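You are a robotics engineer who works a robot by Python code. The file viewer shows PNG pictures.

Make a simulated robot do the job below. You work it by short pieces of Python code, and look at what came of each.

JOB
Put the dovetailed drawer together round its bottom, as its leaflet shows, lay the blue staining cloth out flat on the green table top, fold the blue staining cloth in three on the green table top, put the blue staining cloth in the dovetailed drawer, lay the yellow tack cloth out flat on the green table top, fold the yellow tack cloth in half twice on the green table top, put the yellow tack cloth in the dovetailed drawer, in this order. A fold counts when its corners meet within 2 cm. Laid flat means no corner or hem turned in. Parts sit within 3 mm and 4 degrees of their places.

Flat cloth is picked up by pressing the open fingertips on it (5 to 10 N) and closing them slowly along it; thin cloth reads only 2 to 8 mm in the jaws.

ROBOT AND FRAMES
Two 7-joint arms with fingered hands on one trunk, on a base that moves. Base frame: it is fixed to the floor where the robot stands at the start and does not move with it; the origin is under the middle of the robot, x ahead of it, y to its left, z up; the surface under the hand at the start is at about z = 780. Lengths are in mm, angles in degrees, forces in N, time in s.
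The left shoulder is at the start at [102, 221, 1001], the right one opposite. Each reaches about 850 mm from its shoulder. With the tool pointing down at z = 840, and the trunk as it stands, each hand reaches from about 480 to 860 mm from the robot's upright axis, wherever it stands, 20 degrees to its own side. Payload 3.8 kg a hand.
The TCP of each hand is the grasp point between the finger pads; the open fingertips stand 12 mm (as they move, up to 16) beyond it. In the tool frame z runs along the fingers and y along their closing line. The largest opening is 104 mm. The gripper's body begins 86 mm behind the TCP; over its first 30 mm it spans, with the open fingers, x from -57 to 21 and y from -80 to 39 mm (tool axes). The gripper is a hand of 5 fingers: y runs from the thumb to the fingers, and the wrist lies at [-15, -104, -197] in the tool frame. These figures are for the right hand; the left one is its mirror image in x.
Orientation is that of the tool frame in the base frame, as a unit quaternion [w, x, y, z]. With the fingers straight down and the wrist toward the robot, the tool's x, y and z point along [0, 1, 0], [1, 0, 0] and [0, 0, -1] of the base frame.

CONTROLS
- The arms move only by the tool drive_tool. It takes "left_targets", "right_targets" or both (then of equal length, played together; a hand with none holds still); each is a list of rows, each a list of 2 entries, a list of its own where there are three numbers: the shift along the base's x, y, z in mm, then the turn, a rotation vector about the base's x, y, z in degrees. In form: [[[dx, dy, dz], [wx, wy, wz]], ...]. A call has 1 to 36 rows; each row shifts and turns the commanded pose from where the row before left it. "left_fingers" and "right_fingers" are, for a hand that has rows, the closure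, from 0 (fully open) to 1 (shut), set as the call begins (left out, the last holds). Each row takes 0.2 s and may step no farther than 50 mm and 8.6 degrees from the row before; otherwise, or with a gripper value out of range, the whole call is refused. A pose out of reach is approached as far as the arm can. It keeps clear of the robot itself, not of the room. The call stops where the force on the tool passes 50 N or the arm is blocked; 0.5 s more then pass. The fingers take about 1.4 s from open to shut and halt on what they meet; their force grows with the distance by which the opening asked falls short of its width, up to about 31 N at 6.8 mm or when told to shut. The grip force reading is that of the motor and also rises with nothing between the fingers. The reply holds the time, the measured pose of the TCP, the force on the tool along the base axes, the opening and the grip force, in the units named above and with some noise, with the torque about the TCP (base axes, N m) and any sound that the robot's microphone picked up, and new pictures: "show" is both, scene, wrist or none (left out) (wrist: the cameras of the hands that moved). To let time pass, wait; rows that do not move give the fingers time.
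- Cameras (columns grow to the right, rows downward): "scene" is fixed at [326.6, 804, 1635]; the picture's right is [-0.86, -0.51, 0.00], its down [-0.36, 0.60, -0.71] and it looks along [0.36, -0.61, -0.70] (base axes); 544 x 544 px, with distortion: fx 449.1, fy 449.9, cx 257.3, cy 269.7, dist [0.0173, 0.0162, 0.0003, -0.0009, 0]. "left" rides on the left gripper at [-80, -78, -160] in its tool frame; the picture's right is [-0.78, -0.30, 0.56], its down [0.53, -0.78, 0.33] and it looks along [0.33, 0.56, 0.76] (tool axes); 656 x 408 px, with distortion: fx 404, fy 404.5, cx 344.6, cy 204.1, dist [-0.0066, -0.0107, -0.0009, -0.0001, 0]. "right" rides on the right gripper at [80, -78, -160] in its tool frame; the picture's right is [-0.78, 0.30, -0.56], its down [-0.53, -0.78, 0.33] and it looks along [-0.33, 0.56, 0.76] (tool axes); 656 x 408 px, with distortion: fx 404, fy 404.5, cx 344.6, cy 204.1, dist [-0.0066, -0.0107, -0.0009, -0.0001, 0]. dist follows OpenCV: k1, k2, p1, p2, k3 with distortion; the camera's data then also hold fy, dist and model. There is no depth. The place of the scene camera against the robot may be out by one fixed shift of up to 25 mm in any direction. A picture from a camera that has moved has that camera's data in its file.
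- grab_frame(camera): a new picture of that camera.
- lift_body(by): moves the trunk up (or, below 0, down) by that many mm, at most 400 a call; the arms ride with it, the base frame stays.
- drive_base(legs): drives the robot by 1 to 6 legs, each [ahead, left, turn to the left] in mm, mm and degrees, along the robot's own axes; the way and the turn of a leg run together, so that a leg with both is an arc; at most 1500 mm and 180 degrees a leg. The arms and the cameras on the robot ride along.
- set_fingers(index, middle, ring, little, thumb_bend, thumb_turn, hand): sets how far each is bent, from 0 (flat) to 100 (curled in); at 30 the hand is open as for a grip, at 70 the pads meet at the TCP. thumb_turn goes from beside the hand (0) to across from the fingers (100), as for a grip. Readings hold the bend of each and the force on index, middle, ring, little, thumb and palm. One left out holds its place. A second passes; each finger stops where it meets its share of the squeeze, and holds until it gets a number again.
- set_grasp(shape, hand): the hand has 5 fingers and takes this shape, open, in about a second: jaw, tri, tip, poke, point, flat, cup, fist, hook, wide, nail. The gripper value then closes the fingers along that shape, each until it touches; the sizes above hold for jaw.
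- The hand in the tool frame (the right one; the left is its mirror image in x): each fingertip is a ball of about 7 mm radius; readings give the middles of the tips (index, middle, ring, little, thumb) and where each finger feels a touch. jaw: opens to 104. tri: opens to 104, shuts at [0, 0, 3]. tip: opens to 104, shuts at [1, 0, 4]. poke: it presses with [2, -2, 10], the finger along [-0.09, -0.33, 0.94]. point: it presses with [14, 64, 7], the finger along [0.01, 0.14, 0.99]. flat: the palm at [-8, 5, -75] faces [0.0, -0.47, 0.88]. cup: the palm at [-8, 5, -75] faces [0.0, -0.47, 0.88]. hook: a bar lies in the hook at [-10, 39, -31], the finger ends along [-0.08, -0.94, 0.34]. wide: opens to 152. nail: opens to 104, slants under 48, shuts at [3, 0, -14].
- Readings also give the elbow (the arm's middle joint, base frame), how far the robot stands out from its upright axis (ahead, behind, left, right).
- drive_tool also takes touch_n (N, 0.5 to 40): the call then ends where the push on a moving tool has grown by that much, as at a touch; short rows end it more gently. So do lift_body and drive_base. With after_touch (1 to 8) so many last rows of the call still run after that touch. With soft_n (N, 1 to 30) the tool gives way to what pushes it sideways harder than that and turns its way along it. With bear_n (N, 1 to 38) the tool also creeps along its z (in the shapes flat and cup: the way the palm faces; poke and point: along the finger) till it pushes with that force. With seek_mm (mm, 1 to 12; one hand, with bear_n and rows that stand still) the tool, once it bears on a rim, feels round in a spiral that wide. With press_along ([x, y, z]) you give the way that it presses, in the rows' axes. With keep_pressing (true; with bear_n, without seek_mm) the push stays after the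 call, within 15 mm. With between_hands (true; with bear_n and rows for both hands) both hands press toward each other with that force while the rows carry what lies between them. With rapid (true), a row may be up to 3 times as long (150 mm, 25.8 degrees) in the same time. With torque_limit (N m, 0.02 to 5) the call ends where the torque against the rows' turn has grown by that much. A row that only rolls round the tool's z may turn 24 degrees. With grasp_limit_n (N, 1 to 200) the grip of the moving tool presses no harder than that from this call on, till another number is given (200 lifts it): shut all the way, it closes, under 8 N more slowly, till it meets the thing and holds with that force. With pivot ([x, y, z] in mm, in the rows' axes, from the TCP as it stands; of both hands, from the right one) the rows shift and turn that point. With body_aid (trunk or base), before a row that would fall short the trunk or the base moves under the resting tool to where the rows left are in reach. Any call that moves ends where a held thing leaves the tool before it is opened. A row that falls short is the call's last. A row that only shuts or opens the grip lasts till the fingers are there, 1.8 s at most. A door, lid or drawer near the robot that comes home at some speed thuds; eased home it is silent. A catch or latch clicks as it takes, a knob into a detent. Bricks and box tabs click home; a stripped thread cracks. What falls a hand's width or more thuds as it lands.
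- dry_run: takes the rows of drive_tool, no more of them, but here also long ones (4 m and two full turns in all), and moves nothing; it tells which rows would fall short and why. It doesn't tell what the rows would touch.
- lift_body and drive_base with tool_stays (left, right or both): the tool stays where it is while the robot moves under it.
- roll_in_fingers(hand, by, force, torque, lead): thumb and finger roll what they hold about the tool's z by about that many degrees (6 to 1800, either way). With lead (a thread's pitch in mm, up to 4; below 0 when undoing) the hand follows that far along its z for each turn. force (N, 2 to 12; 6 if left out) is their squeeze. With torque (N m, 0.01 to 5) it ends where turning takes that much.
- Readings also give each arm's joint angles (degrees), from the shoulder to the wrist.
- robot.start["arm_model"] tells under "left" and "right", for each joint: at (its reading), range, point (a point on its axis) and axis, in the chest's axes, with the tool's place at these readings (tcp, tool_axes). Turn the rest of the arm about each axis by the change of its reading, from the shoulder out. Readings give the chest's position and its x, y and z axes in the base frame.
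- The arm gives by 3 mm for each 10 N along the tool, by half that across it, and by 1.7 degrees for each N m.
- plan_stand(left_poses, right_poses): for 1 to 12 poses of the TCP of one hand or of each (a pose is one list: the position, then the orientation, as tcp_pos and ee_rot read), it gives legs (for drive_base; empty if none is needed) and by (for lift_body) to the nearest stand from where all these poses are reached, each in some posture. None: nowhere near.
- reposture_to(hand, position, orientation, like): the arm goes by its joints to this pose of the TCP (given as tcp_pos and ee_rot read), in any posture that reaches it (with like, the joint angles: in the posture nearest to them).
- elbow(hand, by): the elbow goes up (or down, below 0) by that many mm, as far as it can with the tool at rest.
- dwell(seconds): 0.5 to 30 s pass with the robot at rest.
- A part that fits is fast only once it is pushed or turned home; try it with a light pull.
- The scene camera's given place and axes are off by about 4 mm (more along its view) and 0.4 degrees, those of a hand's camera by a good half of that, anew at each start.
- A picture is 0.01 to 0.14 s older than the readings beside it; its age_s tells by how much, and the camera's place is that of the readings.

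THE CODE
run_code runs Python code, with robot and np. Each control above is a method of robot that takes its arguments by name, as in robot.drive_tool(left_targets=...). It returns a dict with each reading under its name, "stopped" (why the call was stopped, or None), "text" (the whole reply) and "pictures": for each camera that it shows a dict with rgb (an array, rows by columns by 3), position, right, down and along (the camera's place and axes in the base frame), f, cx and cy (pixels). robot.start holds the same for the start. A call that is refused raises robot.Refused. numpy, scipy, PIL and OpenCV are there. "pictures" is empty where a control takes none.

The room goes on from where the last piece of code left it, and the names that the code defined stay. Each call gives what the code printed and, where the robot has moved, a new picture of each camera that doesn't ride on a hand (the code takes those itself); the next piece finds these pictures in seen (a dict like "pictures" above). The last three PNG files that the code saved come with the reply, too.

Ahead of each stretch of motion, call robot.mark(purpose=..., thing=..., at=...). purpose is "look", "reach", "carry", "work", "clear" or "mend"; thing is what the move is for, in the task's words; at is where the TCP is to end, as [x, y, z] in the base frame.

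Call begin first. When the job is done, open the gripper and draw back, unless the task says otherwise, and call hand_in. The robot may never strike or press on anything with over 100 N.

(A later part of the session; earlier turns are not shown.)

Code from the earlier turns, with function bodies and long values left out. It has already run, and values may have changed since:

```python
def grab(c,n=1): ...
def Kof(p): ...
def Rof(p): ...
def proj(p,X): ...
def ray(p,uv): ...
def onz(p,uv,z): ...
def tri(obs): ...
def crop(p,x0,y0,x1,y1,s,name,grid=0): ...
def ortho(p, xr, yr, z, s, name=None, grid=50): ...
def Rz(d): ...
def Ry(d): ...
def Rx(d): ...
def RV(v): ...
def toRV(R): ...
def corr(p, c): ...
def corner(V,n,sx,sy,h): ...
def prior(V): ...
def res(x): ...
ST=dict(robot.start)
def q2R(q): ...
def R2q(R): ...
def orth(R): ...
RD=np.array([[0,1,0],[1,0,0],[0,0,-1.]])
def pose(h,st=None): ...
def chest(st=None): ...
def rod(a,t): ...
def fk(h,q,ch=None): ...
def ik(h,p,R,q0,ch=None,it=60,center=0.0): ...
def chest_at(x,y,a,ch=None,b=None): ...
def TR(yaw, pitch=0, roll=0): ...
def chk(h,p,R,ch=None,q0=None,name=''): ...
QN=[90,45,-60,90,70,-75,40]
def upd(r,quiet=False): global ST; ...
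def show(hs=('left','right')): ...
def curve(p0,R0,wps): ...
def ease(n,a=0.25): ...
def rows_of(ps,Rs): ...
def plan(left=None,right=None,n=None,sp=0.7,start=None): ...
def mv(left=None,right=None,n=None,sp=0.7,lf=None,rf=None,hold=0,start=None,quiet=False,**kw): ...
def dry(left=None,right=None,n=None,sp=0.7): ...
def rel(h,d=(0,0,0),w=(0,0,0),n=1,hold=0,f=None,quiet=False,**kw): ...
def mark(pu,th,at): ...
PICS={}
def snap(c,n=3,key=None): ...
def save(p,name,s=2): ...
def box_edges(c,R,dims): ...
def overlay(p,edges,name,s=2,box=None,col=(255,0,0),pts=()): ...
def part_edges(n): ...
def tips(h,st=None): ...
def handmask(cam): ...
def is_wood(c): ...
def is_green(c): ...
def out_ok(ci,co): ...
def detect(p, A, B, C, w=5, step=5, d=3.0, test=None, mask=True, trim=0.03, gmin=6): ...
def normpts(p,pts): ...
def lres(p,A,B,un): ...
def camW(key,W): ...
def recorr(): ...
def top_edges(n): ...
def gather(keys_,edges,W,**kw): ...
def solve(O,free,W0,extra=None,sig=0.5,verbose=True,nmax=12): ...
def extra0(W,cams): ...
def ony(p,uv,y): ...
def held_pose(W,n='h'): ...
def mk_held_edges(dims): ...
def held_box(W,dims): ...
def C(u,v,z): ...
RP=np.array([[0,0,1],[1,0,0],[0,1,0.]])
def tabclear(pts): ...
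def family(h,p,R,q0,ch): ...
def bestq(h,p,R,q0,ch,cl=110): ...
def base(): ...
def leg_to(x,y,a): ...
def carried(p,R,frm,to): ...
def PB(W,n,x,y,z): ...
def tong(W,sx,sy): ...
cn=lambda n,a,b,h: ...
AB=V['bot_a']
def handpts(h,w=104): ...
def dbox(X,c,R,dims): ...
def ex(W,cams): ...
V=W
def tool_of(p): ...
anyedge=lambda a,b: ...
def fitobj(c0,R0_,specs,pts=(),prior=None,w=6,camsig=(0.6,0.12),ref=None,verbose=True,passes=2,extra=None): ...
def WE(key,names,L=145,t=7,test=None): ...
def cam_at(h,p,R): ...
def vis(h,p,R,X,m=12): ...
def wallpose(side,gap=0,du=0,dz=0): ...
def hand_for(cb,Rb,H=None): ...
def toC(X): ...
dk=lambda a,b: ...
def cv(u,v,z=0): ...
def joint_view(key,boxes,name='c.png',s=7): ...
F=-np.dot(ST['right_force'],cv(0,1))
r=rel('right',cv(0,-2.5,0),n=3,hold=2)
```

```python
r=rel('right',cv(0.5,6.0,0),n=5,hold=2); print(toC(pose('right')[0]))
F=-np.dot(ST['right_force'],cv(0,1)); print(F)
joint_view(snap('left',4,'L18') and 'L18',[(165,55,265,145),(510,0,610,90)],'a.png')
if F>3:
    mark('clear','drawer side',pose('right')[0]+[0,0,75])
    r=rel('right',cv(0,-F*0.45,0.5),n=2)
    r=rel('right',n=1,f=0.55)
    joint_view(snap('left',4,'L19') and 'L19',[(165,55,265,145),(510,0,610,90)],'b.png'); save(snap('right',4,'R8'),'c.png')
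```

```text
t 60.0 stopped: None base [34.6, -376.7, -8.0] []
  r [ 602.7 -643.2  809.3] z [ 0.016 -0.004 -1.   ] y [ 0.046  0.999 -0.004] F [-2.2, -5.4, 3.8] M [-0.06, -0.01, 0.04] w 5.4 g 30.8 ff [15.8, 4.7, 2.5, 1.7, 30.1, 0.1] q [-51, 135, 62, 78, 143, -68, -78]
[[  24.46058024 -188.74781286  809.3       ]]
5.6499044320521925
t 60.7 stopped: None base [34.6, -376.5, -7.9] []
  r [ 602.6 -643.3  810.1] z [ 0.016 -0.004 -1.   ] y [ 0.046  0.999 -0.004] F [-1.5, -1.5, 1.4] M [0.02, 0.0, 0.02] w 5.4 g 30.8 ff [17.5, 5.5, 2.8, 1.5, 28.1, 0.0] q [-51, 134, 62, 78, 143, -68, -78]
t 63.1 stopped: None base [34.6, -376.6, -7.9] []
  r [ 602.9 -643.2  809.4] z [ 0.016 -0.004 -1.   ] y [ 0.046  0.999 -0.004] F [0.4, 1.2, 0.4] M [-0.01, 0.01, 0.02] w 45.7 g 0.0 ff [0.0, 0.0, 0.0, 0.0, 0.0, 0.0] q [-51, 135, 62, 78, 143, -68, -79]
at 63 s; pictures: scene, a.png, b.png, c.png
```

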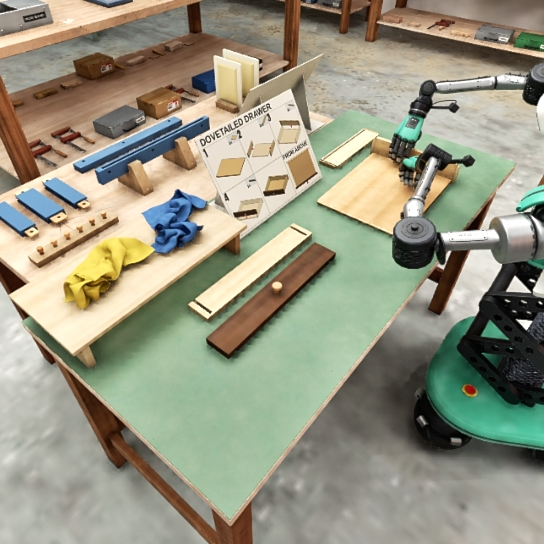

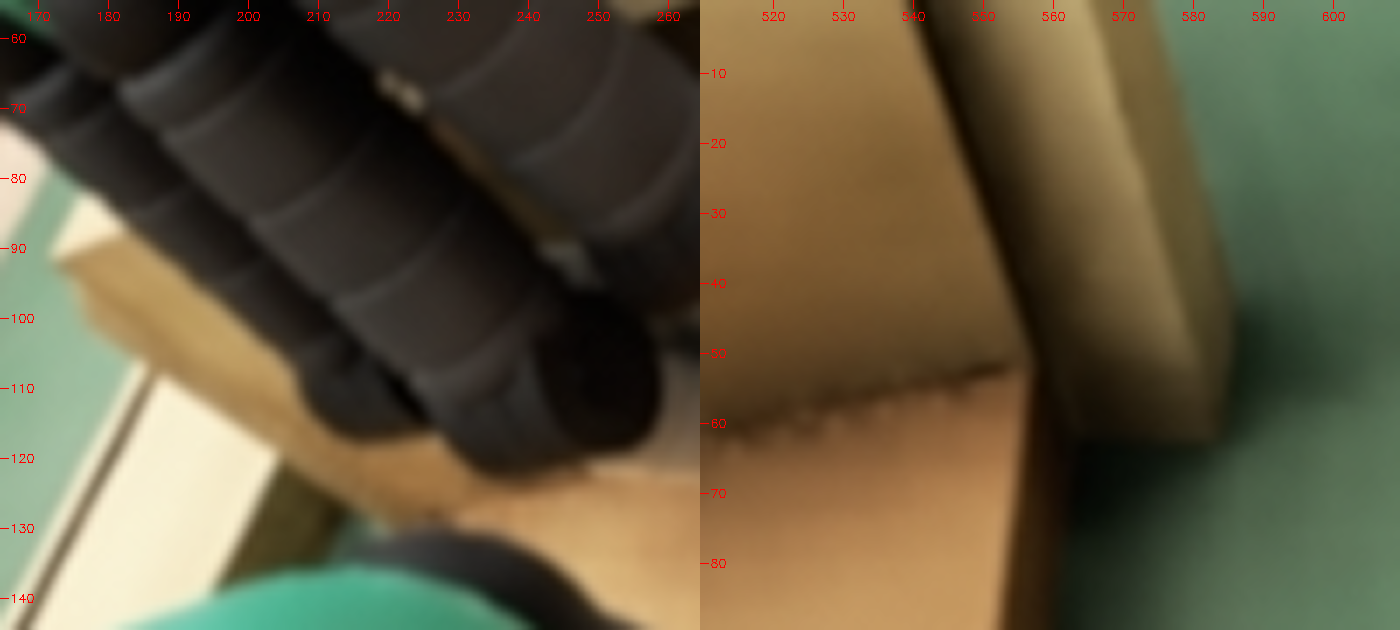

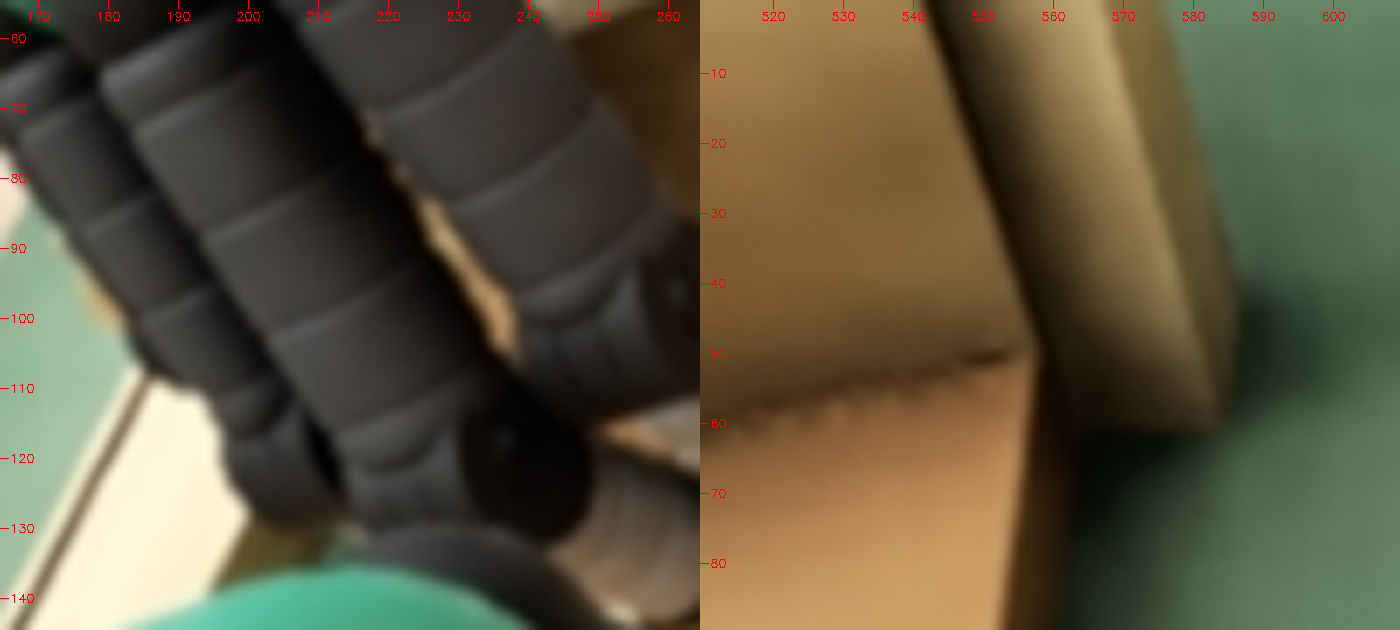

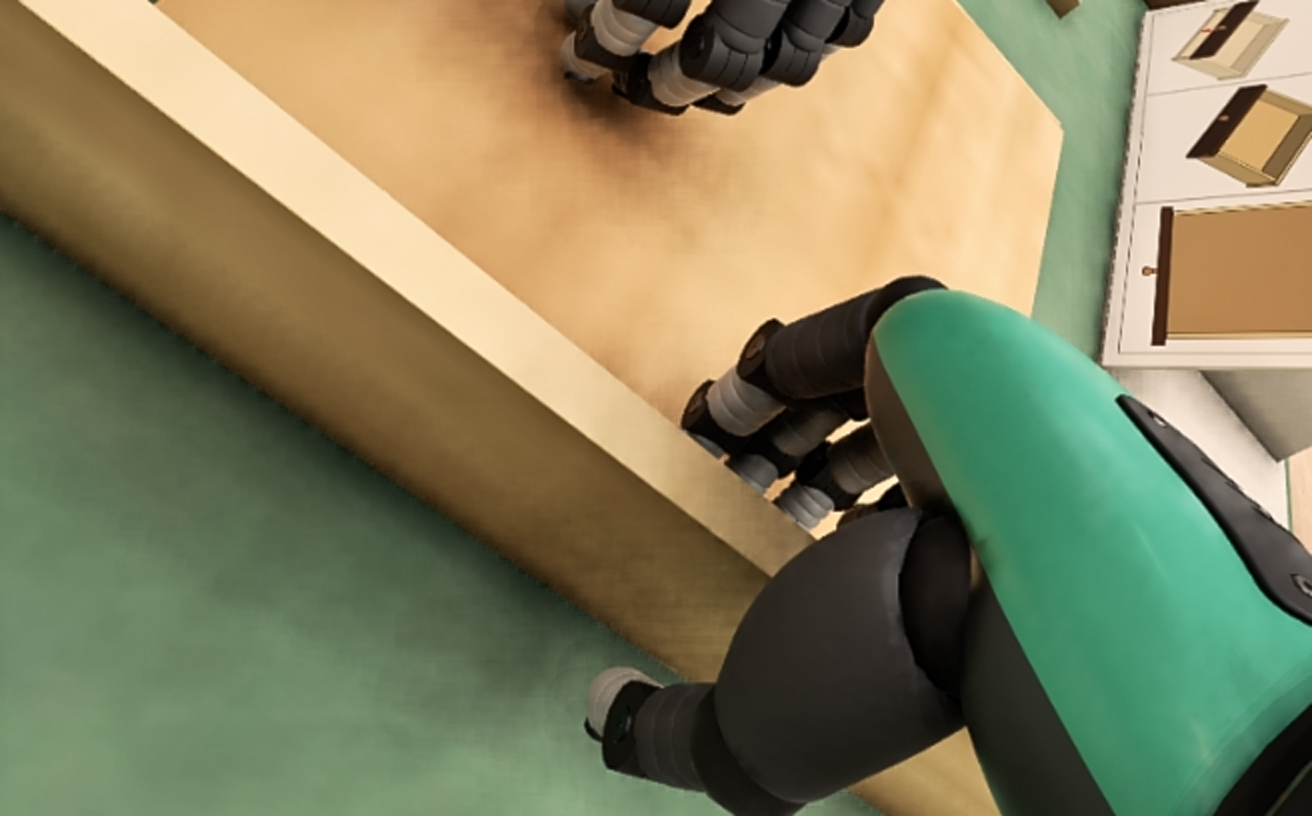

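```python
pl,Rl=pose('left'); pr,Rr_=pose('right')
wl=[(pl+[0,0,60],Rl),(C(0,190,990),TR(AB-12,30))]
wr=[(pr+[0,0,70],Rr_),(C(60,-215,985),TR(AB+45))]
r=dry(wl,wr,sp=.7)
if 'every row' in r['text']:
    mv(wl,wr,sp=.7,rf=0.22); print(ST['left_elbow'],ST['right_elbow'])
g2=np.array([V['s2_x'],V['s2_y'],793])+Rz(V['s2_a'])@[0,-32,0]; Rg=TR(V['s2_a'])
q0=np.array(ST['right_joint angles'])
for dz in (130,180):
    F=family('right',g2+[0,0,dz],Rg,QN,chest()); print(dz,[(f[0].round(0).tolist(),round(f[1])) for f in F[::5]])
    qT=max(F,key=lambda f:f[1])[0]
    print([fk('right',q0+(qT-q0)*t)[0].round(0).tolist() for t in np.linspace(0,1,7)])
```

```text
13 rows; every row is in reach
left fingertips at the last pose, as now bent (base frame): [[639.0, -276.0, 985.0], [645.0, -260.0, 985.0], [649.0, -245.0, 989.0], [650.0, -229.0, 1001.0], [620.0, -263.0, 974.0]]
right fingertips at the last pose, as now bent (base frame): [[655.0, -652.0, 980.0], [665.0, -665.0, 980.0], [676.0, -679.0, 984.0], [687.0, -688.0, 996.0], [609.0, -694.0, 981.0]]
t 66.8 stopped: None base [34.6, -376.6, -7.9] []
  l [ 629.  -265.1  983. ] z [ 0.469 -0.173 -0.866] y [ 0.813 -0.3    0.5  ] F [-0.3, 0.9, 0.5] M [0.0, 0.05, -0.05] w 9.3 g 0.2 ff [0.0, 0.1, 0.0, 0.0, 0.0, 0.0] q [102, 75, -61, 132, 54, -61, 52]
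  r [ 634.2 -675.3  983.7] z [-0.008  0.002 -1.   ] y [ 0.794  0.608 -0.005] F [-0.5, 0.6, 0.2] M [0.01, -0.02, 0.02] w 83.0 g 0.1 ff [0.0, 0.0, 0.0, 0.1, 0.1, 0.0] q [-24, 134, 54, 81, 133, -60, -22]
[304.7, 87.1, 997.0] [245.4, -828.0, 1139.2]
130 [([113.0, 19.0, -65.0, 41.0, 59.0, -74.0, 21.0], 39), ([123.0, 21.0, -94.0, 41.0, 83.0, -66.0, 24.0], 39), ([133.0, 18.0, -121.0, 41.0, 109.0, -57.0, 23.0], 26), ([111.0, 18.0, -59.0, 41.0, 54.0, -76.0, 20.0], 39), ([104.0, 11.0, -32.0, 41.0, 29.0, -82.0, 13.0], 33), ([100.0, 1.0, -5.0, 41.0, 3.0, -84.0, 4.0], 24), ([102.0, -9.0, 22.0, 41.0, -23.0, -83.0, -6.0], 14)]
[[636.0, -674.0, 985.0], [574.0, -931.0, 1011.0], [503.0, -1051.0, 910.0], [539.0, -1011.0, 776.0], [645.0, -874.0, 727.0], [738.0, -743.0, 778.0], [801.0, -684.0, 923.0]]
180 [([120.0, 13.0, -64.0, 30.0, 60.0, -76.0, 15.0], 28), ([127.0, 15.0, -93.0, 30.0, 86.0, -70.0, 17.0], 28), ([134.0, 13.0, -120.0, 30.0, 113.0, -64.0, 16.0], 27), ([118.0, 13.0, -58.0, 30.0, 55.0, -77.0, 15.0], 28), ([113.0, 7.0, -30.0, 30.0, 28.0, -82.0, 9.0], 28), ([111.0, -0.0, -3.0, 30.0, 1.0, -84.0, 3.0], 23), ([112.0, -8.0, 25.0, 30.0, -26.0, -82.0, -4.0], 15)]
[[636.0, -674.0, 985.0], [568.0, -943.0, 1009.0], [496.0, -1058.0, 893.0], [544.0, -998.0, 754.0], [655.0, -847.0, 717.0], [745.0, -725.0, 789.0], [801.0, -684.0, 973.0]]
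at 67 s; pictures: scene
```

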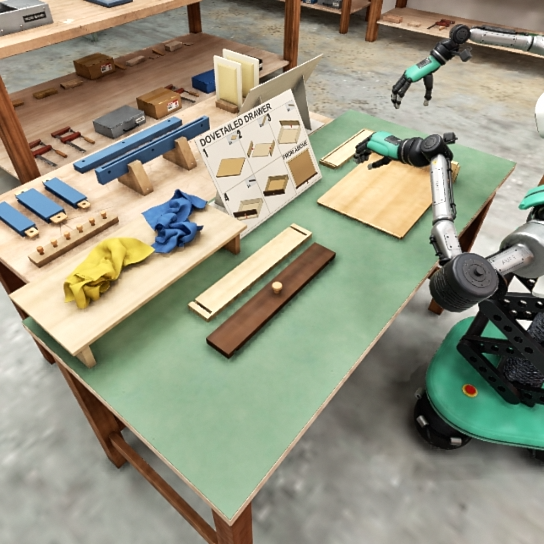

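```python
F=family('right',g2+[0,0,165],Rg,QN,chest()); qT=max(F,key=lambda f:f[1]-0.01*abs(f[0][2]+75))[0]; print(qT.round(0))
mark('reach','drawer side',g2)
try:
    r=upd(robot.reposture_to(hand='right',position=(g2+[0,0,165]).round(1).tolist(),orientation=R2q(Rg),like=qT.round(1).tolist())); print(r['text'].split('\n')[-3:])
except robot.Refused as e: print('refused',e)
```

```text
[121.  16. -76.  34.  70. -73.  19.]
t 72.3 stopped: None base [34.6, -376.6, -7.9] []
  l [ 630.7 -266.3  983.1] z [ 0.469 -0.173 -0.866] y [ 0.812 -0.301  0.499] F [-0.3, -0.5, -0.4] M [-0.01, -0.02, 0.02] w 9.3 g 0.1 ff [0.0, 0.0, 0.1, 0.0, 0.0, 0.0] q [103, 76, -62, 132, 54, -60, 52]
  r [ 800.2 -684.9  958.1] z [ 0.001 -0.004 -1.   ] y [ 0.987 -0.163  0.002] F [-0.8, 0.4, 0.2] M [-0.02, 0.02, -0.01] w 83.0 g 0.0 ff [0.0, 0.1, 0.0, 0.0, 0.0, 0.0] q [120, 16, -74, 32, 68, -73, 18]
['stands out: [873.0, 352.0, 568.0, 344.0]', 'chest position: [102.0, -386.4, 1010.0]', 'chest axes: [[0.9346, -0.1289, -0.3315], [0.1365, 0.9906, -0.0002], [0.3284, -0.0451, 0.9435]]']
at 72 s; pictures: scene
```

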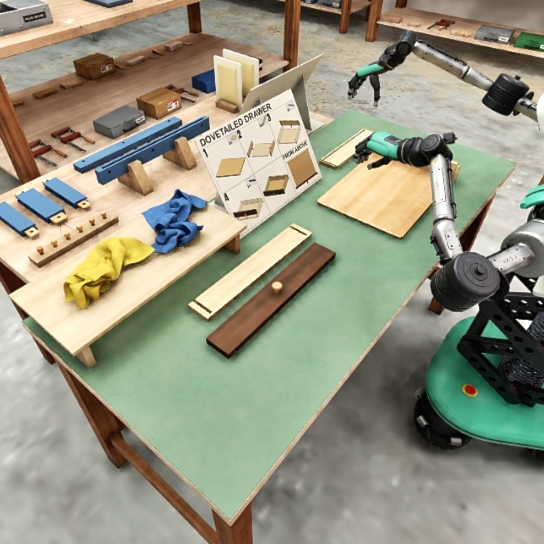

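```python
def wall_edges(side): c,R=wallpose(side); return box_edges(c,R,(70,290,14))+box_edges(c+[0,0,-4],R,(62,308,9))
overlay(snap('right',4,'R9'),part_edges('s2')+wall_edges('R')+part_edges('bot'),'a.png')
g2b=g2+Rz(V['s2_a'])@[1,0,0]
mv(right=[(g2b+[0,0,72],Rg)],sp=.5,hold=1)
overlay(snap('right',4,'R10'),part_edges('s2')+wall_edges('R')+part_edges('bot'),'b.png',pts=tips('right'))
for k in ('R9','R10'): W=solve(gather([k],['s2_near','s2_far'],V,w=6),['s2_x','s2_a'],V,sig=1.)
print(V['s2_x'],toC(tips('right')).round(0))
```

```text
t 73.8 stopped: None base [34.6, -376.6, -7.9] []
  r [ 803.4 -682.9  864.9] z [-0.001  0.007 -1.   ] y [ 0.987 -0.161 -0.002] F [0.1, -0.3, -0.1] M [0.03, 0.04, 0.01] w 83.0 g 0.0 ff [0.1, 0.0, 0.0, 0.1, 0.0, 0.1] q [111, 22, -77, 44, 66, -66, 25]
s2_x=805.88±0.16 s2_a=-9.36±0.13
R9:s2_near n51 +0.1/0.0 | R9:s2_far n63 -0.2/0.0
s2_x=806.25±0.15 s2_a=-9.33±0.13
R10:s2_near n50 +0.2/0.0 | R10:s2_far n68 -0.3/0.0
805.8665048448612 [[ 276. -196.  861.]
 [ 277. -212.  860.]
 [ 276. -230.  863.]
 [ 276. -244.  879.]
 [ 180. -199.  862.]]
at 74 s; pictures: scene, a.png, b.png
```

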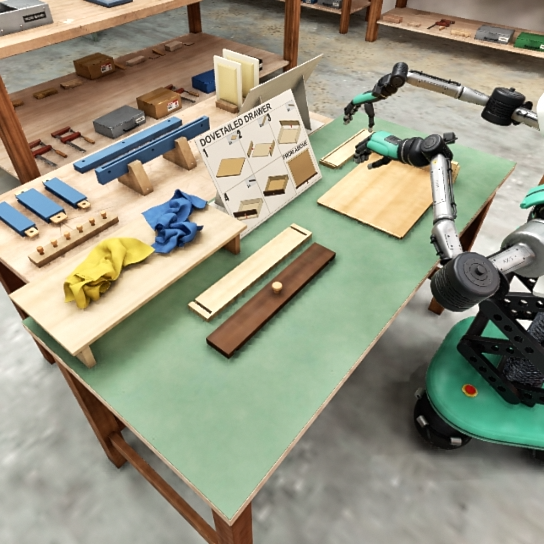

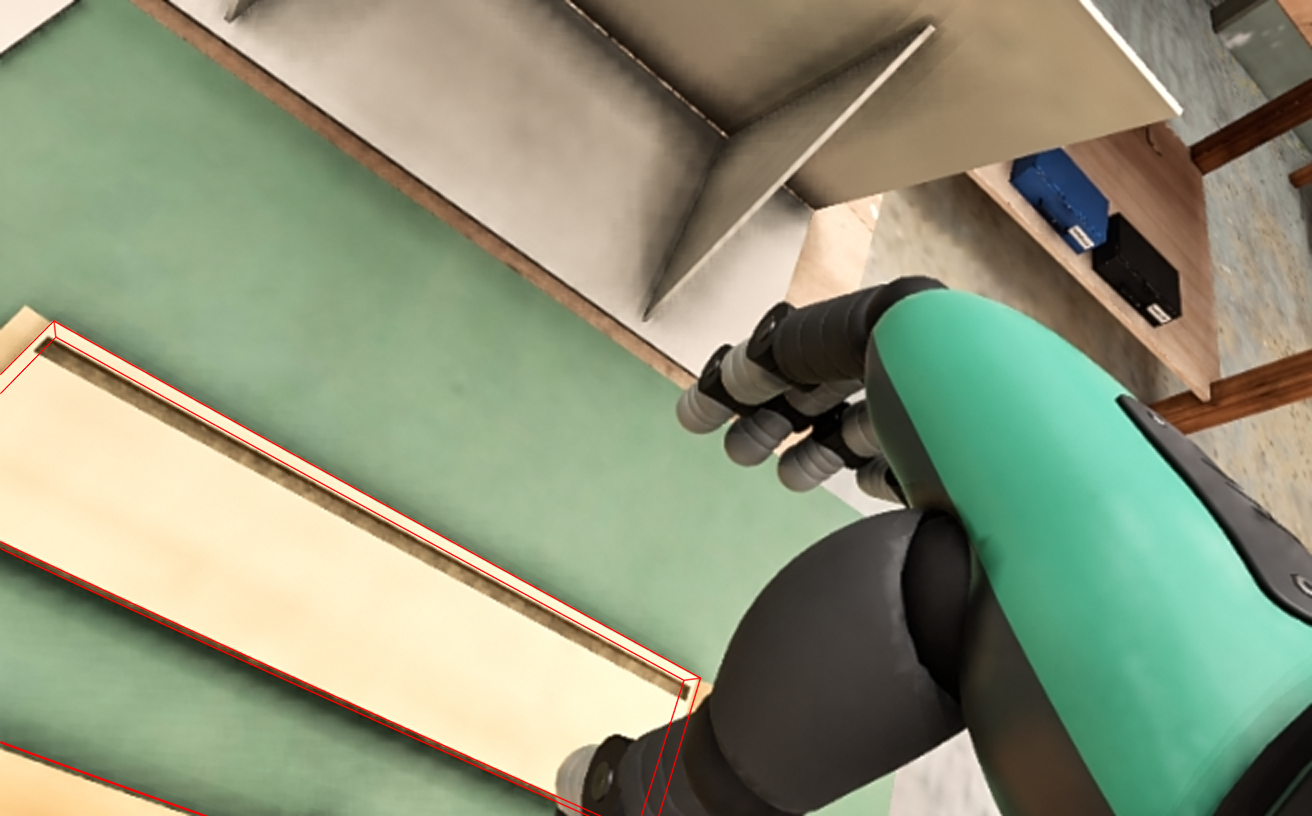

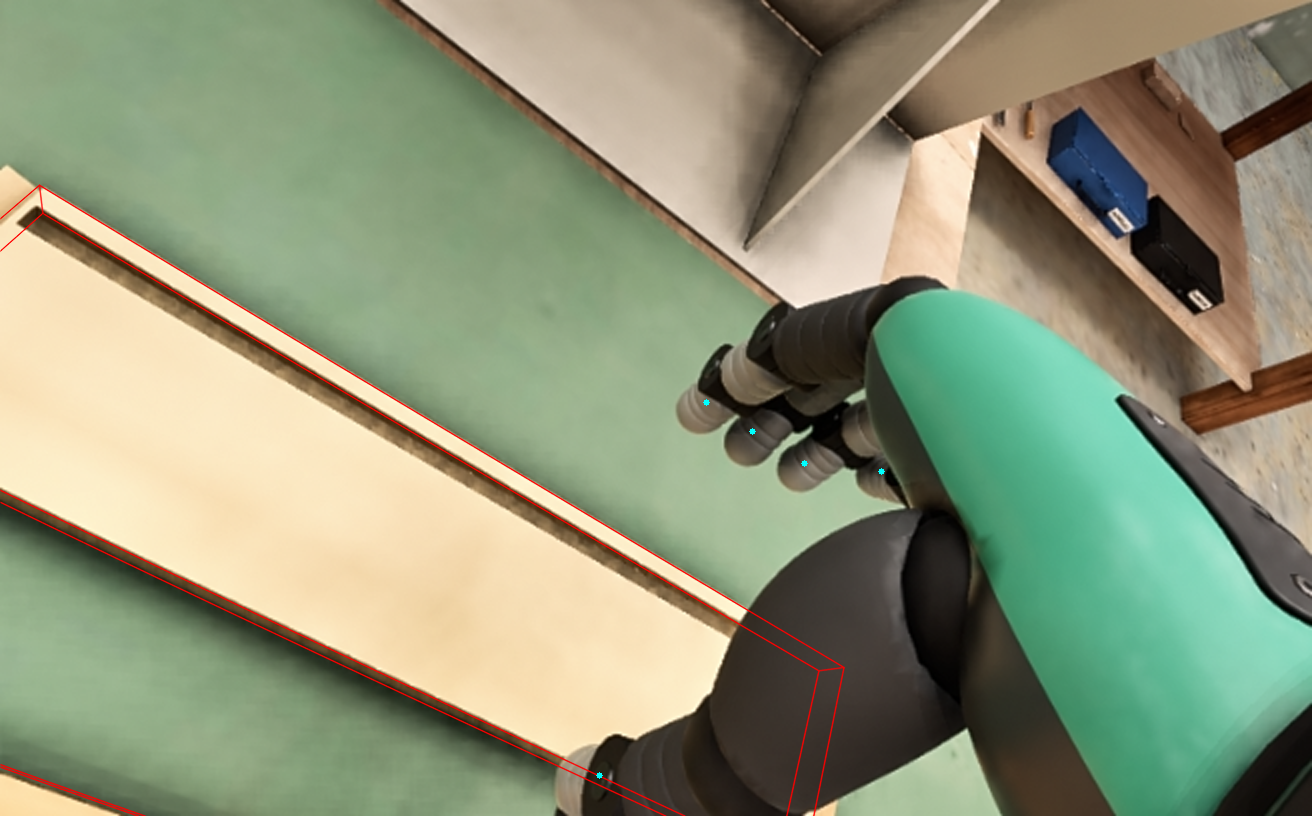

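```python
mv(right=[(g2+[0.5,0,0.5],Rg)],n=9,touch_n=3); print(ST.get('right_touch'))
p=snap('right',3,'R11'); W=solve(gather(['R11'],['s2_near','s2_far'],V,w=6),['s2_x','s2_a'],V,sig=1.)
if pose('right')[0][2]<796 and abs(W['s2_x']-V['s2_x'])<3:
    r=rel('right',n=1,hold=1,f=1.0); print(ST.get('right_touch'))
    pr,Rr_=pose('right'); Rb=Rz(V['s2_a']); cb=np.array([V['s2_x'],V['s2_y'],787.]); HELD=(Rr_.T@(cb-pr),Rr_.T@Rb); print(HELD[0])
    mark('carry','drawer side',C(50,-30,985))
    mv(right=[(pr+[0,0,100],Rr_)],sp=.4); print(ST.get('right_touch'))
    pr,Rr_=pose('right'); overlay(snap('right',3,'R12'),box_edges(pr+Rr_@HELD[0],Rr_@HELD[1],(70,290,14)),'a.png')
```

```text
t 77.2 stopped: None base [34.6, -376.6, -7.9] []
  r [ 799.5 -684.7  793.6] z [-0.002 -0.004 -1.   ] y [ 0.987 -0.163 -0.001] F [0.5, -0.5, -1.1] M [-0.02, -0.03, -0.01] w 83.0 g 0.1 ff [0.0, 0.0, 0.0, 0.0, 0.0, 0.0] q [104, 24, -78, 48, 62, -61, 29]
[[6.0, 5.1, 4.2], [-10.1, 4.0, 3.5], [-27.2, 3.3, -1.0], [-42.3, 1.5, -12.9], [-0.3, -8.9, 2.7]]
s2_x=806.23±0.15 s2_a=-9.23±0.13
R11:s2_near n56 +0.3/0.1 | R11:s2_far n62 -0.5/0.1
t 78.8 stopped: None base [34.6, -376.6, -7.9] []
  r [ 799.3 -684.7  793.7] z [-0.003 -0.005 -1.   ] y [ 0.987 -0.158 -0.002] F [-0.1, -0.3, -0.4] M [0.05, 0.09, 0.1] w 56.8 g 31.2 ff [17.4, 8.2, 4.7, 0.0, 30.1, 0.1] q [104, 24, -78, 48, 63, -61, 28]
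[[5.6, 35.7, 4.3], [-11.3, 35.9, 3.4], [-27.9, 36.7, -0.5], None, [0.1, -33.4, 3.3]]
[32.83004688  1.42306681  6.50430415]
t 80.6 stopped: None base [34.6, -376.6, -7.9] []
  r [ 798.9 -685.3  891.1] z [-0.002 -0.007 -1.   ] y [ 0.987 -0.161 -0.001] F [0.1, 0.4, -2.5] M [-0.05, -0.01, 0.02] w 56.0 g 30.7 ff [17.0, 8.1, 4.8, 0.0, 29.8, 0.0] q [113, 22, -76, 44, 66, -69, 24]
[[5.0, 36.1, 4.0], [-11.0, 35.8, 4.3], [-28.4, 34.6, 0.1], None, [0.5, -34.1, 2.2]]
at 81 s; pictures: scene, a.png
```

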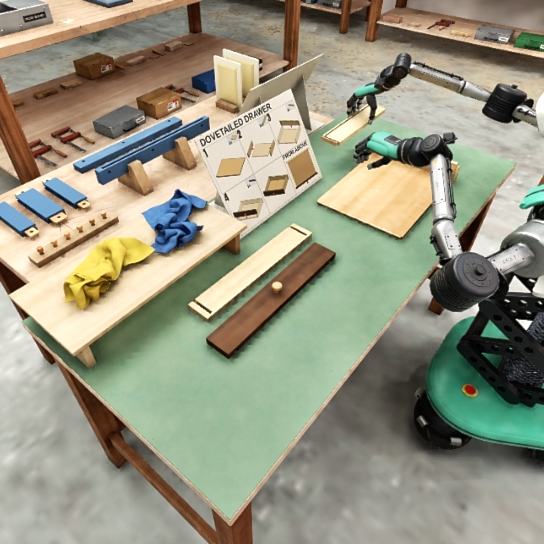

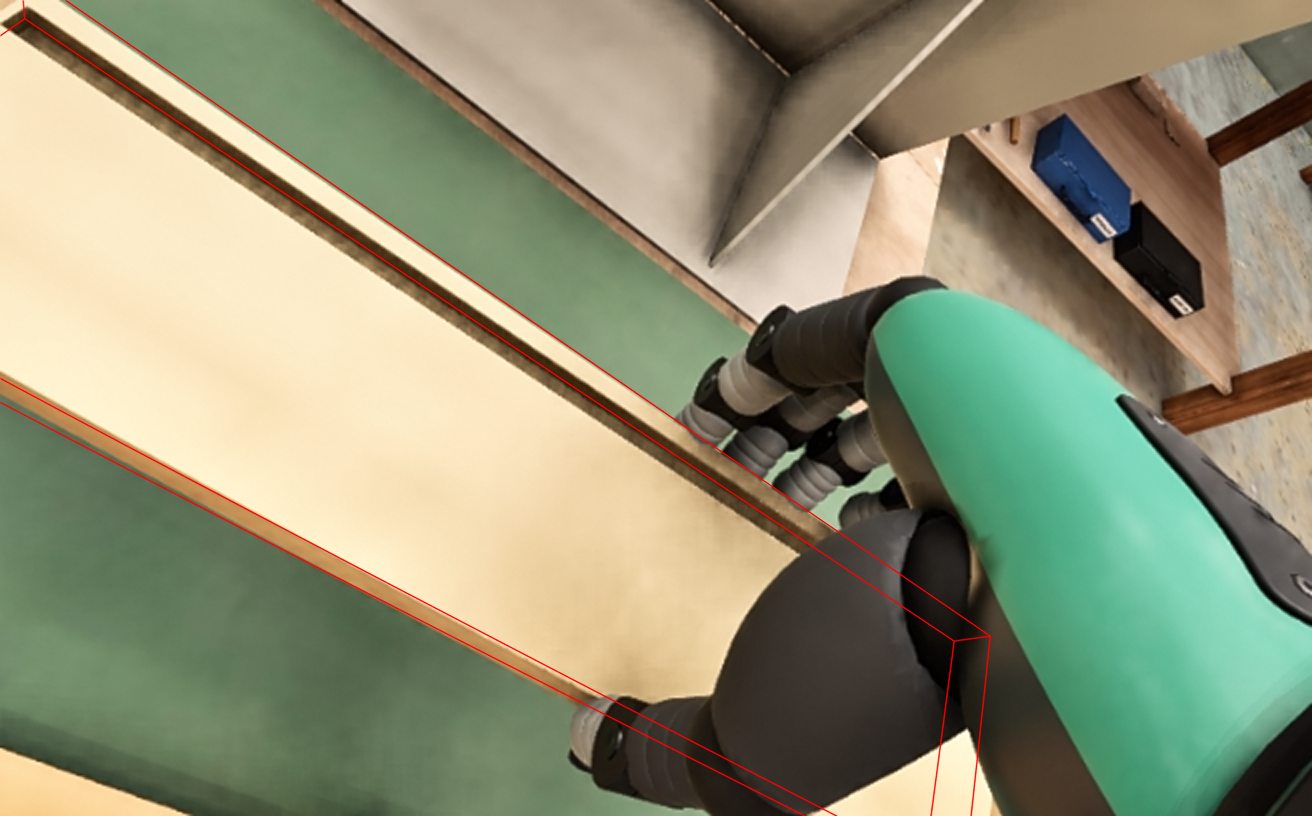

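```python
def track(h,ps,Rs,q0=None,ch=None):
    q=np.array(ST[h+'_joint angles'] if q0 is None else q0,float); out=[]
    for p_,R_ in zip(ps,Rs):
        q,e,a,mg,pts=ik(h,p_,R_,q,ch,it=20); out.append((q,e,mg,pts))
    return out
def check(wl=None,wr=None,sp=.7,held=None,dims=(70,308,14),wd=(60,60),n=None):
    out,tj=plan(wl,wr,n=n,sp=sp); N=len(next(iter(tj.values()))[0])
    for h in ('left','right'):
        if h not in tj: p_,R_=pose(h); tj[h]=([p_]*N,[R_]*N)
        else:
            T=track(h,*tj[h]); print(h,'rows',N-1,'maxerr %.0f'%max(t[1] for t in T),'min margin %.0f'%min(t[2] for t in T),'elbow clear %.0f'%min(tabclear(t[3]) for t in T),'end q',T[-1][0].round(0),T[-1][3][3].round(0))
    hh=[];hb=[];zb=[]
    for a,Ra,b,Rb_ in zip(*tj['left'],*tj['right']):
        XL=a+handpts('left',wd[0])@Ra.T; XR=b+handpts('right',wd[1])@Rb_.T; hh.append(np.linalg.norm(XL[:,None]-XR[None],axis=2).min())
        if held:
            p_,R_,X=(a,Ra,XR) if held=='left' else (b,Rb_,XL); cc=p_+R_@HELD[0]; RR=R_@HELD[1]; hb.append(dbox(X,cc,RR,dims).min()); zb.append(cc[2]-np.abs(RR[2])@np.array(dims)/2)
    print('hand-hand',np.round(hh).astype(int).tolist())
    if held: print('hand-board',np.round(hb).astype(int).tolist()); print('board low z',np.round(zb).astype(int).tolist())
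    return tj
Rb=Rz(AB)@Ry(25); cb=C(70,0,995)
ph,Rh=hand_for(cb,Rb); Rl_=Rb@RP; gl=cb+Rb@[9,26,0]
wr=[(C(170,-120,985),Rz(AB)@Ry(12)@RD),(ph,Rh)]
wl=[(gl-Rl_[:,2]*85+Rb[:,1]*90,RV(Rb[:,1]*15)@Rl_),(gl-Rl_[:,2]*76,Rl_)]
check(wl,wr,.5,'right'); r=dry(wl+[(gl,Rl_)],wr)
```

```text
left rows 14 maxerr 0 min margin 6 elbow clear 186 end q [102.  36. -80. 131. -14. -93.  81.] [439. -59. 967.]
right rows 14 maxerr 0 min margin 9 elbow clear 229 end q [ 126.    3.  -71.   39.   77. -106.   35.] [ 387. -634. 1087.]
hand-hand [321, 316, 308, 294, 276, 257, 237, 216, 195, 174, 153, 125, 90, 66, 54]
hand-board [274, 268, 256, 236, 212, 188, 163, 139, 118, 99, 82, 65, 52, 44, 41]
board low z [877, 884, 896, 913, 931, 945, 957, 963, 967, 970, 972, 974, 974, 974, 974]
11 rows; every row is in reach
left fingertips at the last pose, as now bent (base frame): [[691.0, -445.0, 1000.0], [694.0, -428.0, 1000.0], [692.0, -412.0, 1003.0], [685.0, -396.0, 1009.0], [681.0, -438.0, 978.0]]
right fingertips at the last pose, as now bent (base frame): [[707.0, -494.0, 983.0], [705.0, -510.0, 983.0], [704.0, -527.0, 987.0], [704.0, -541.0, 999.0], [637.0, -489.0, 1017.0]]
at 81 s; pictures: scene
```

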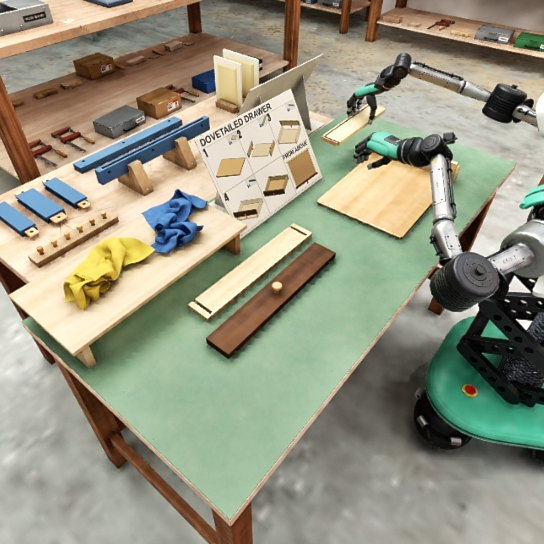

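```python
mv(wl,wr,sp=.5,lf=0.5,hold=1); print(ST['left_elbow'],ST['right_elbow'])
snap('right',3,'R13'); snap('left',3,'L20')
pr,Rr_=tool_of(PICS['R13']); c0=pr+Rr_@HELD[0]; R0_=Rr_@HELD[1]
def heldprior(p_,R_,y,z,sy=.8,sz=1.5):
    # board mid-line at the grip stays between the fingertips
    def ex(c,R,cams):
        a=R_.T@R[:,1]; m=R_.T@(c-p_); m=m-a*m[0]/a[0]; return [(m[1]-y)/sy,(m[2]-z)/sz]
    return ex
c,R,cams=fitobj(c0+[0,0,-1],R0_@Rx(-2),WE('R13','g1 g2 ti')+WE('L20','ti:e to:e bo'),w=9,ref='R13',passes=3,prior=(4,1,4,5,3,3),extra=heldprior(pr,Rr_,1,6.5,1.5))
HELD=(Rr_.T@(c-pr),Rr_.T@R); print(HELD[0],toRV(R@RD@Rr_.T))
overlay(cams['R13'],box_edges(c,R,(70,290,14)),'a.png'); overlay(cams['L20'],box_edges(c,R,(70,290,14)),'b.png');
```

```text
t 84.0 stopped: None base [34.6, -376.6, -7.9] []
  l [ 614.6 -427.9 1022. ] z [ 0.897 -0.118 -0.426] y [ 0.422 -0.054  0.905] F [-0.2, -0.8, 0.6] M [-0.01, 0.0, 0.01] w 50.9 g 0.1 ff [0.1, 0.1, 0.0, 0.0, 0.1, 0.0] q [101, 36, -79, 132, -14, -93, 80]
  r [ 672.6 -495.  1004.9] z [-0.422  0.055 -0.905] y [ 0.896 -0.128 -0.426] F [0.0, 0.7, -2.5] M [-0.08, 0.0, 0.04] w 55.6 g 30.5 ff [17.1, 8.5, 5.5, 0.0, 30.1, 0.0] q [126, 1, -72, 37, 78, -106, 35]
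[439.3, -60.6, 966.9] [384.5, -630.6, 1092.2]
shift [-2.17 -0.   -1.24 -2.04  0.25 -1.  ] sd [0.13 1.   0.28 0.12 0.14 0.08] cams [ 0.59  1.19 -0.86 -0.27  0.18  0.03]
[('R13', 69, 0.1), ('R13', 78, -0.4), ('R13', 56, 0.2), ('L20', 63, -0.5), ('L20', 63, 0.1), ('L20', 55, 0.1)] []
[32.80853318 -0.31545761  8.65163855] [-3.83559935  0.6425416   0.42130196]
at 84 s; pictures: scene, a.png, b.png
```

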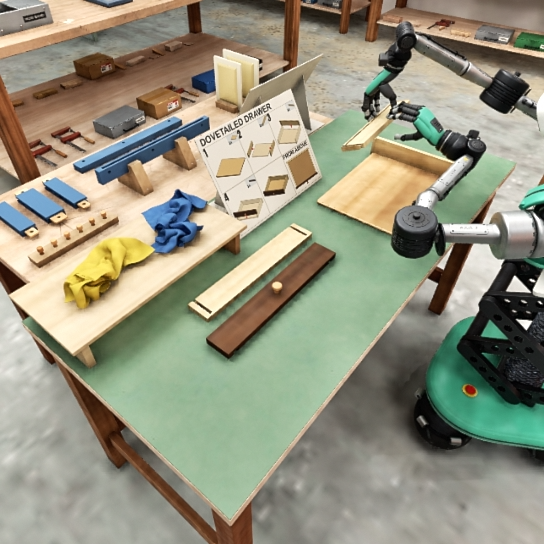

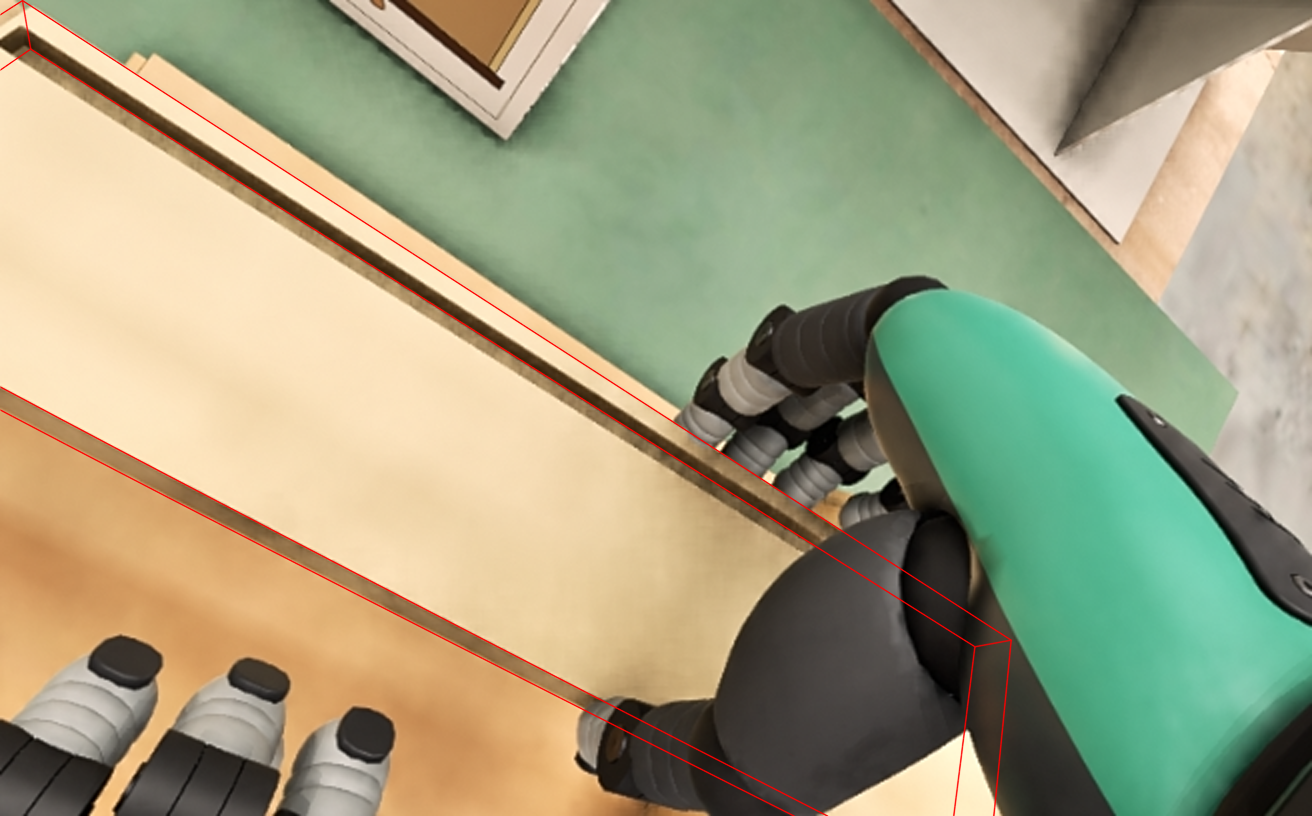

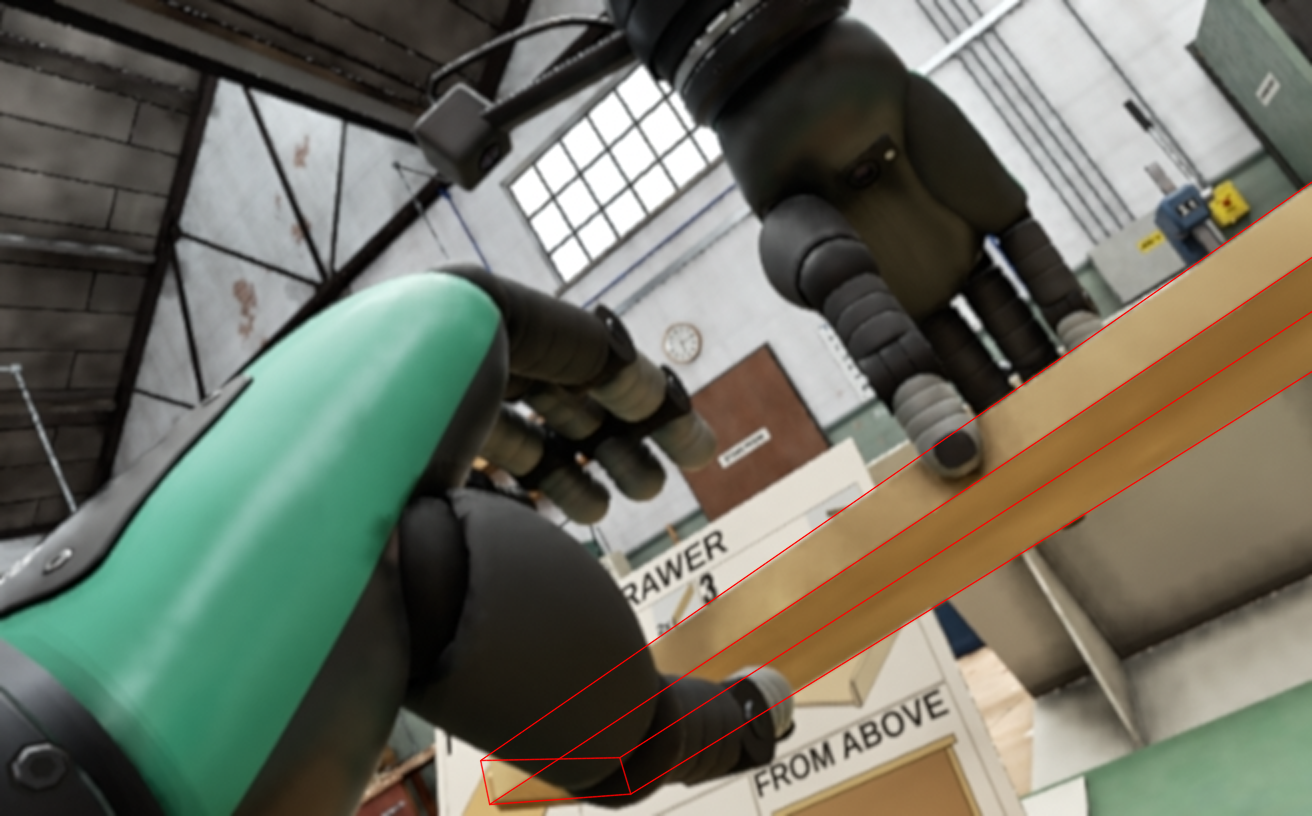

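```python
Rl_=R@RP@RV([0,0,4]); gl=c+R@[8,20,2]
mark('reach','drawer side',gl)
mv(left=[(gl-Rl_[:,2]*50,Rl_),(gl,Rl_)],sp=.3)
r=rel('left',n=1,hold=1,f=1.0); print(ST.get('left_touch')); show(['right'])
if ST['left_finger_force']>20:
    pr,Rr_=pose('right'); mark('clear','drawer side',pr-Rr_[:,2]*60+cv(0,-60))
    r=rel('right',n=1,f=0.15)
    mv(right=[(pr-Rr_[:,2]*35,Rr_),(pr-Rr_[:,2]*60+cv(0,-60),Rr_)],sp=.5)
    snap('left',3,'L21'); snap('right',3,'R14'); print(ST.get('left_touch'))
    pl,Rl=tool_of(PICS['L21'])
    c,R,cams=fitobj(c,R@Rx(2),WE('L21','ti:e to:e bo')+WE('R14','g1 g2 ti'),w=14,ref='L21',passes=3,prior=(4,1,4,5,3,3))
    HELD=(Rl.T@(c-pl),Rl.T@R); print(R.T@(pl-c),toRV(HELD[1]@RP))
    overlay(cams['L21'],box_edges(c,R,(70,290,14)),'a.png'); overlay(cams['R14'],box_edges(c,R,(70,290,14)),'b.png');
```

```text
t 85.8 stopped: None base [34.6, -376.6, -7.9] []
  l [ 685.2 -444.3  994.3] z [ 0.892 -0.15  -0.426] y [ 0.421 -0.065  0.905] F [0.3, 1.0, 0.4] M [0.01, 0.01, 0.0] w 50.9 g 0.0 ff [0.0, 0.1, 0.1, 0.0, 0.0, 0.0] q [98, 35, -81, 118, -18, -79, 86]
t 88.7 stopped: None base [34.6, -376.6, -7.9] []
  l [ 685.4 -444.1  993.9] z [ 0.891 -0.151 -0.428] y [ 0.422 -0.07   0.904] F [-0.8, -0.3, 0.3] M [0.07, 0.02, -0.11] w 4.6 g 31.0 ff [15.1, 6.1, 4.9, 1.2, 30.1, 0.1] q [98, 35, -81, 118, -18, -79, 86]
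[[-6.8, 4.0, 4.1], [10.5, 2.5, 3.6], [28.1, 2.0, 0.7], [42.3, 0.5, -12.2], [-0.4, -10.5, 3.1]]
t 88.7 stopped: None base [34.6, -376.6, -7.9] []
  r [ 672.6 -493.8 1004.1] z [-0.421  0.052 -0.905] y [ 0.897 -0.123 -0.424] F [0.8, -0.1, 0.4] M [-0.02, -0.03, 0.14] w 55.6 g 31.2 ff [16.8, 8.4, 4.5, 0.1, 29.9, 0.1] q [127, 1, -71, 37, 78, -106, 35]
t 90.4 stopped: None base [34.6, -376.6, -7.9] []
  r [ 672.7 -494.7 1003.9] z [-0.42   0.053 -0.906] y [ 0.898 -0.123 -0.423] F [-0.2, -0.2, 0.9] M [-0.01, 0.01, 0.01] w 89.4 g 0.1 ff [0.0, 0.1, 0.1, 0.0, 0.1, 0.1] q [126, 2, -71, 38, 78, -106, 35]
t 91.2 stopped: None base [34.6, -376.6, -8.0] ['right hand out of reach, approached as far as the arm can: row 2 (row 2: the arm is stretched; short by 14.0 mm and 0.0 degrees)']
  r [ 681.8 -496.5 1024.7] z [-0.419  0.056 -0.906] y [ 0.898 -0.123 -0.423] F [0.0, -1.1, -0.3] M [0.07, -0.01, -0.01] w 89.0 g 0.0 ff [0.0, 0.0, 0.1, 0.0, 0.0, 0.0] q [133, -11, -73, 10, 77, -104, 22]
[[-5.5, 4.9, 4.3], [9.3, 2.9, 2.1], [26.6, 0.2, -0.4], None, [-0.4, -9.3, 3.0]]
shift [ 1.07  0.01  2.42 -4.2  -1.99  1.3 ] sd [0.58 1.   0.33 0.1  0.15 0.13] cams [ 0.31 -0.73  0.44  0.11  0.07 -0.04]
[('L21', 49, -1.8), ('L21', 62, 0.3), ('L21', 52, 0.1), ('R14', 58, -0.2), ('R14', 73, 0.4), ('R14', 13, 0.1)] []
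[ 7.3895855  18.10897335  2.48955926] [-2.05322784  1.46359257 -6.60668141]
at 91 s; pictures: scene, a.png, b.png
```

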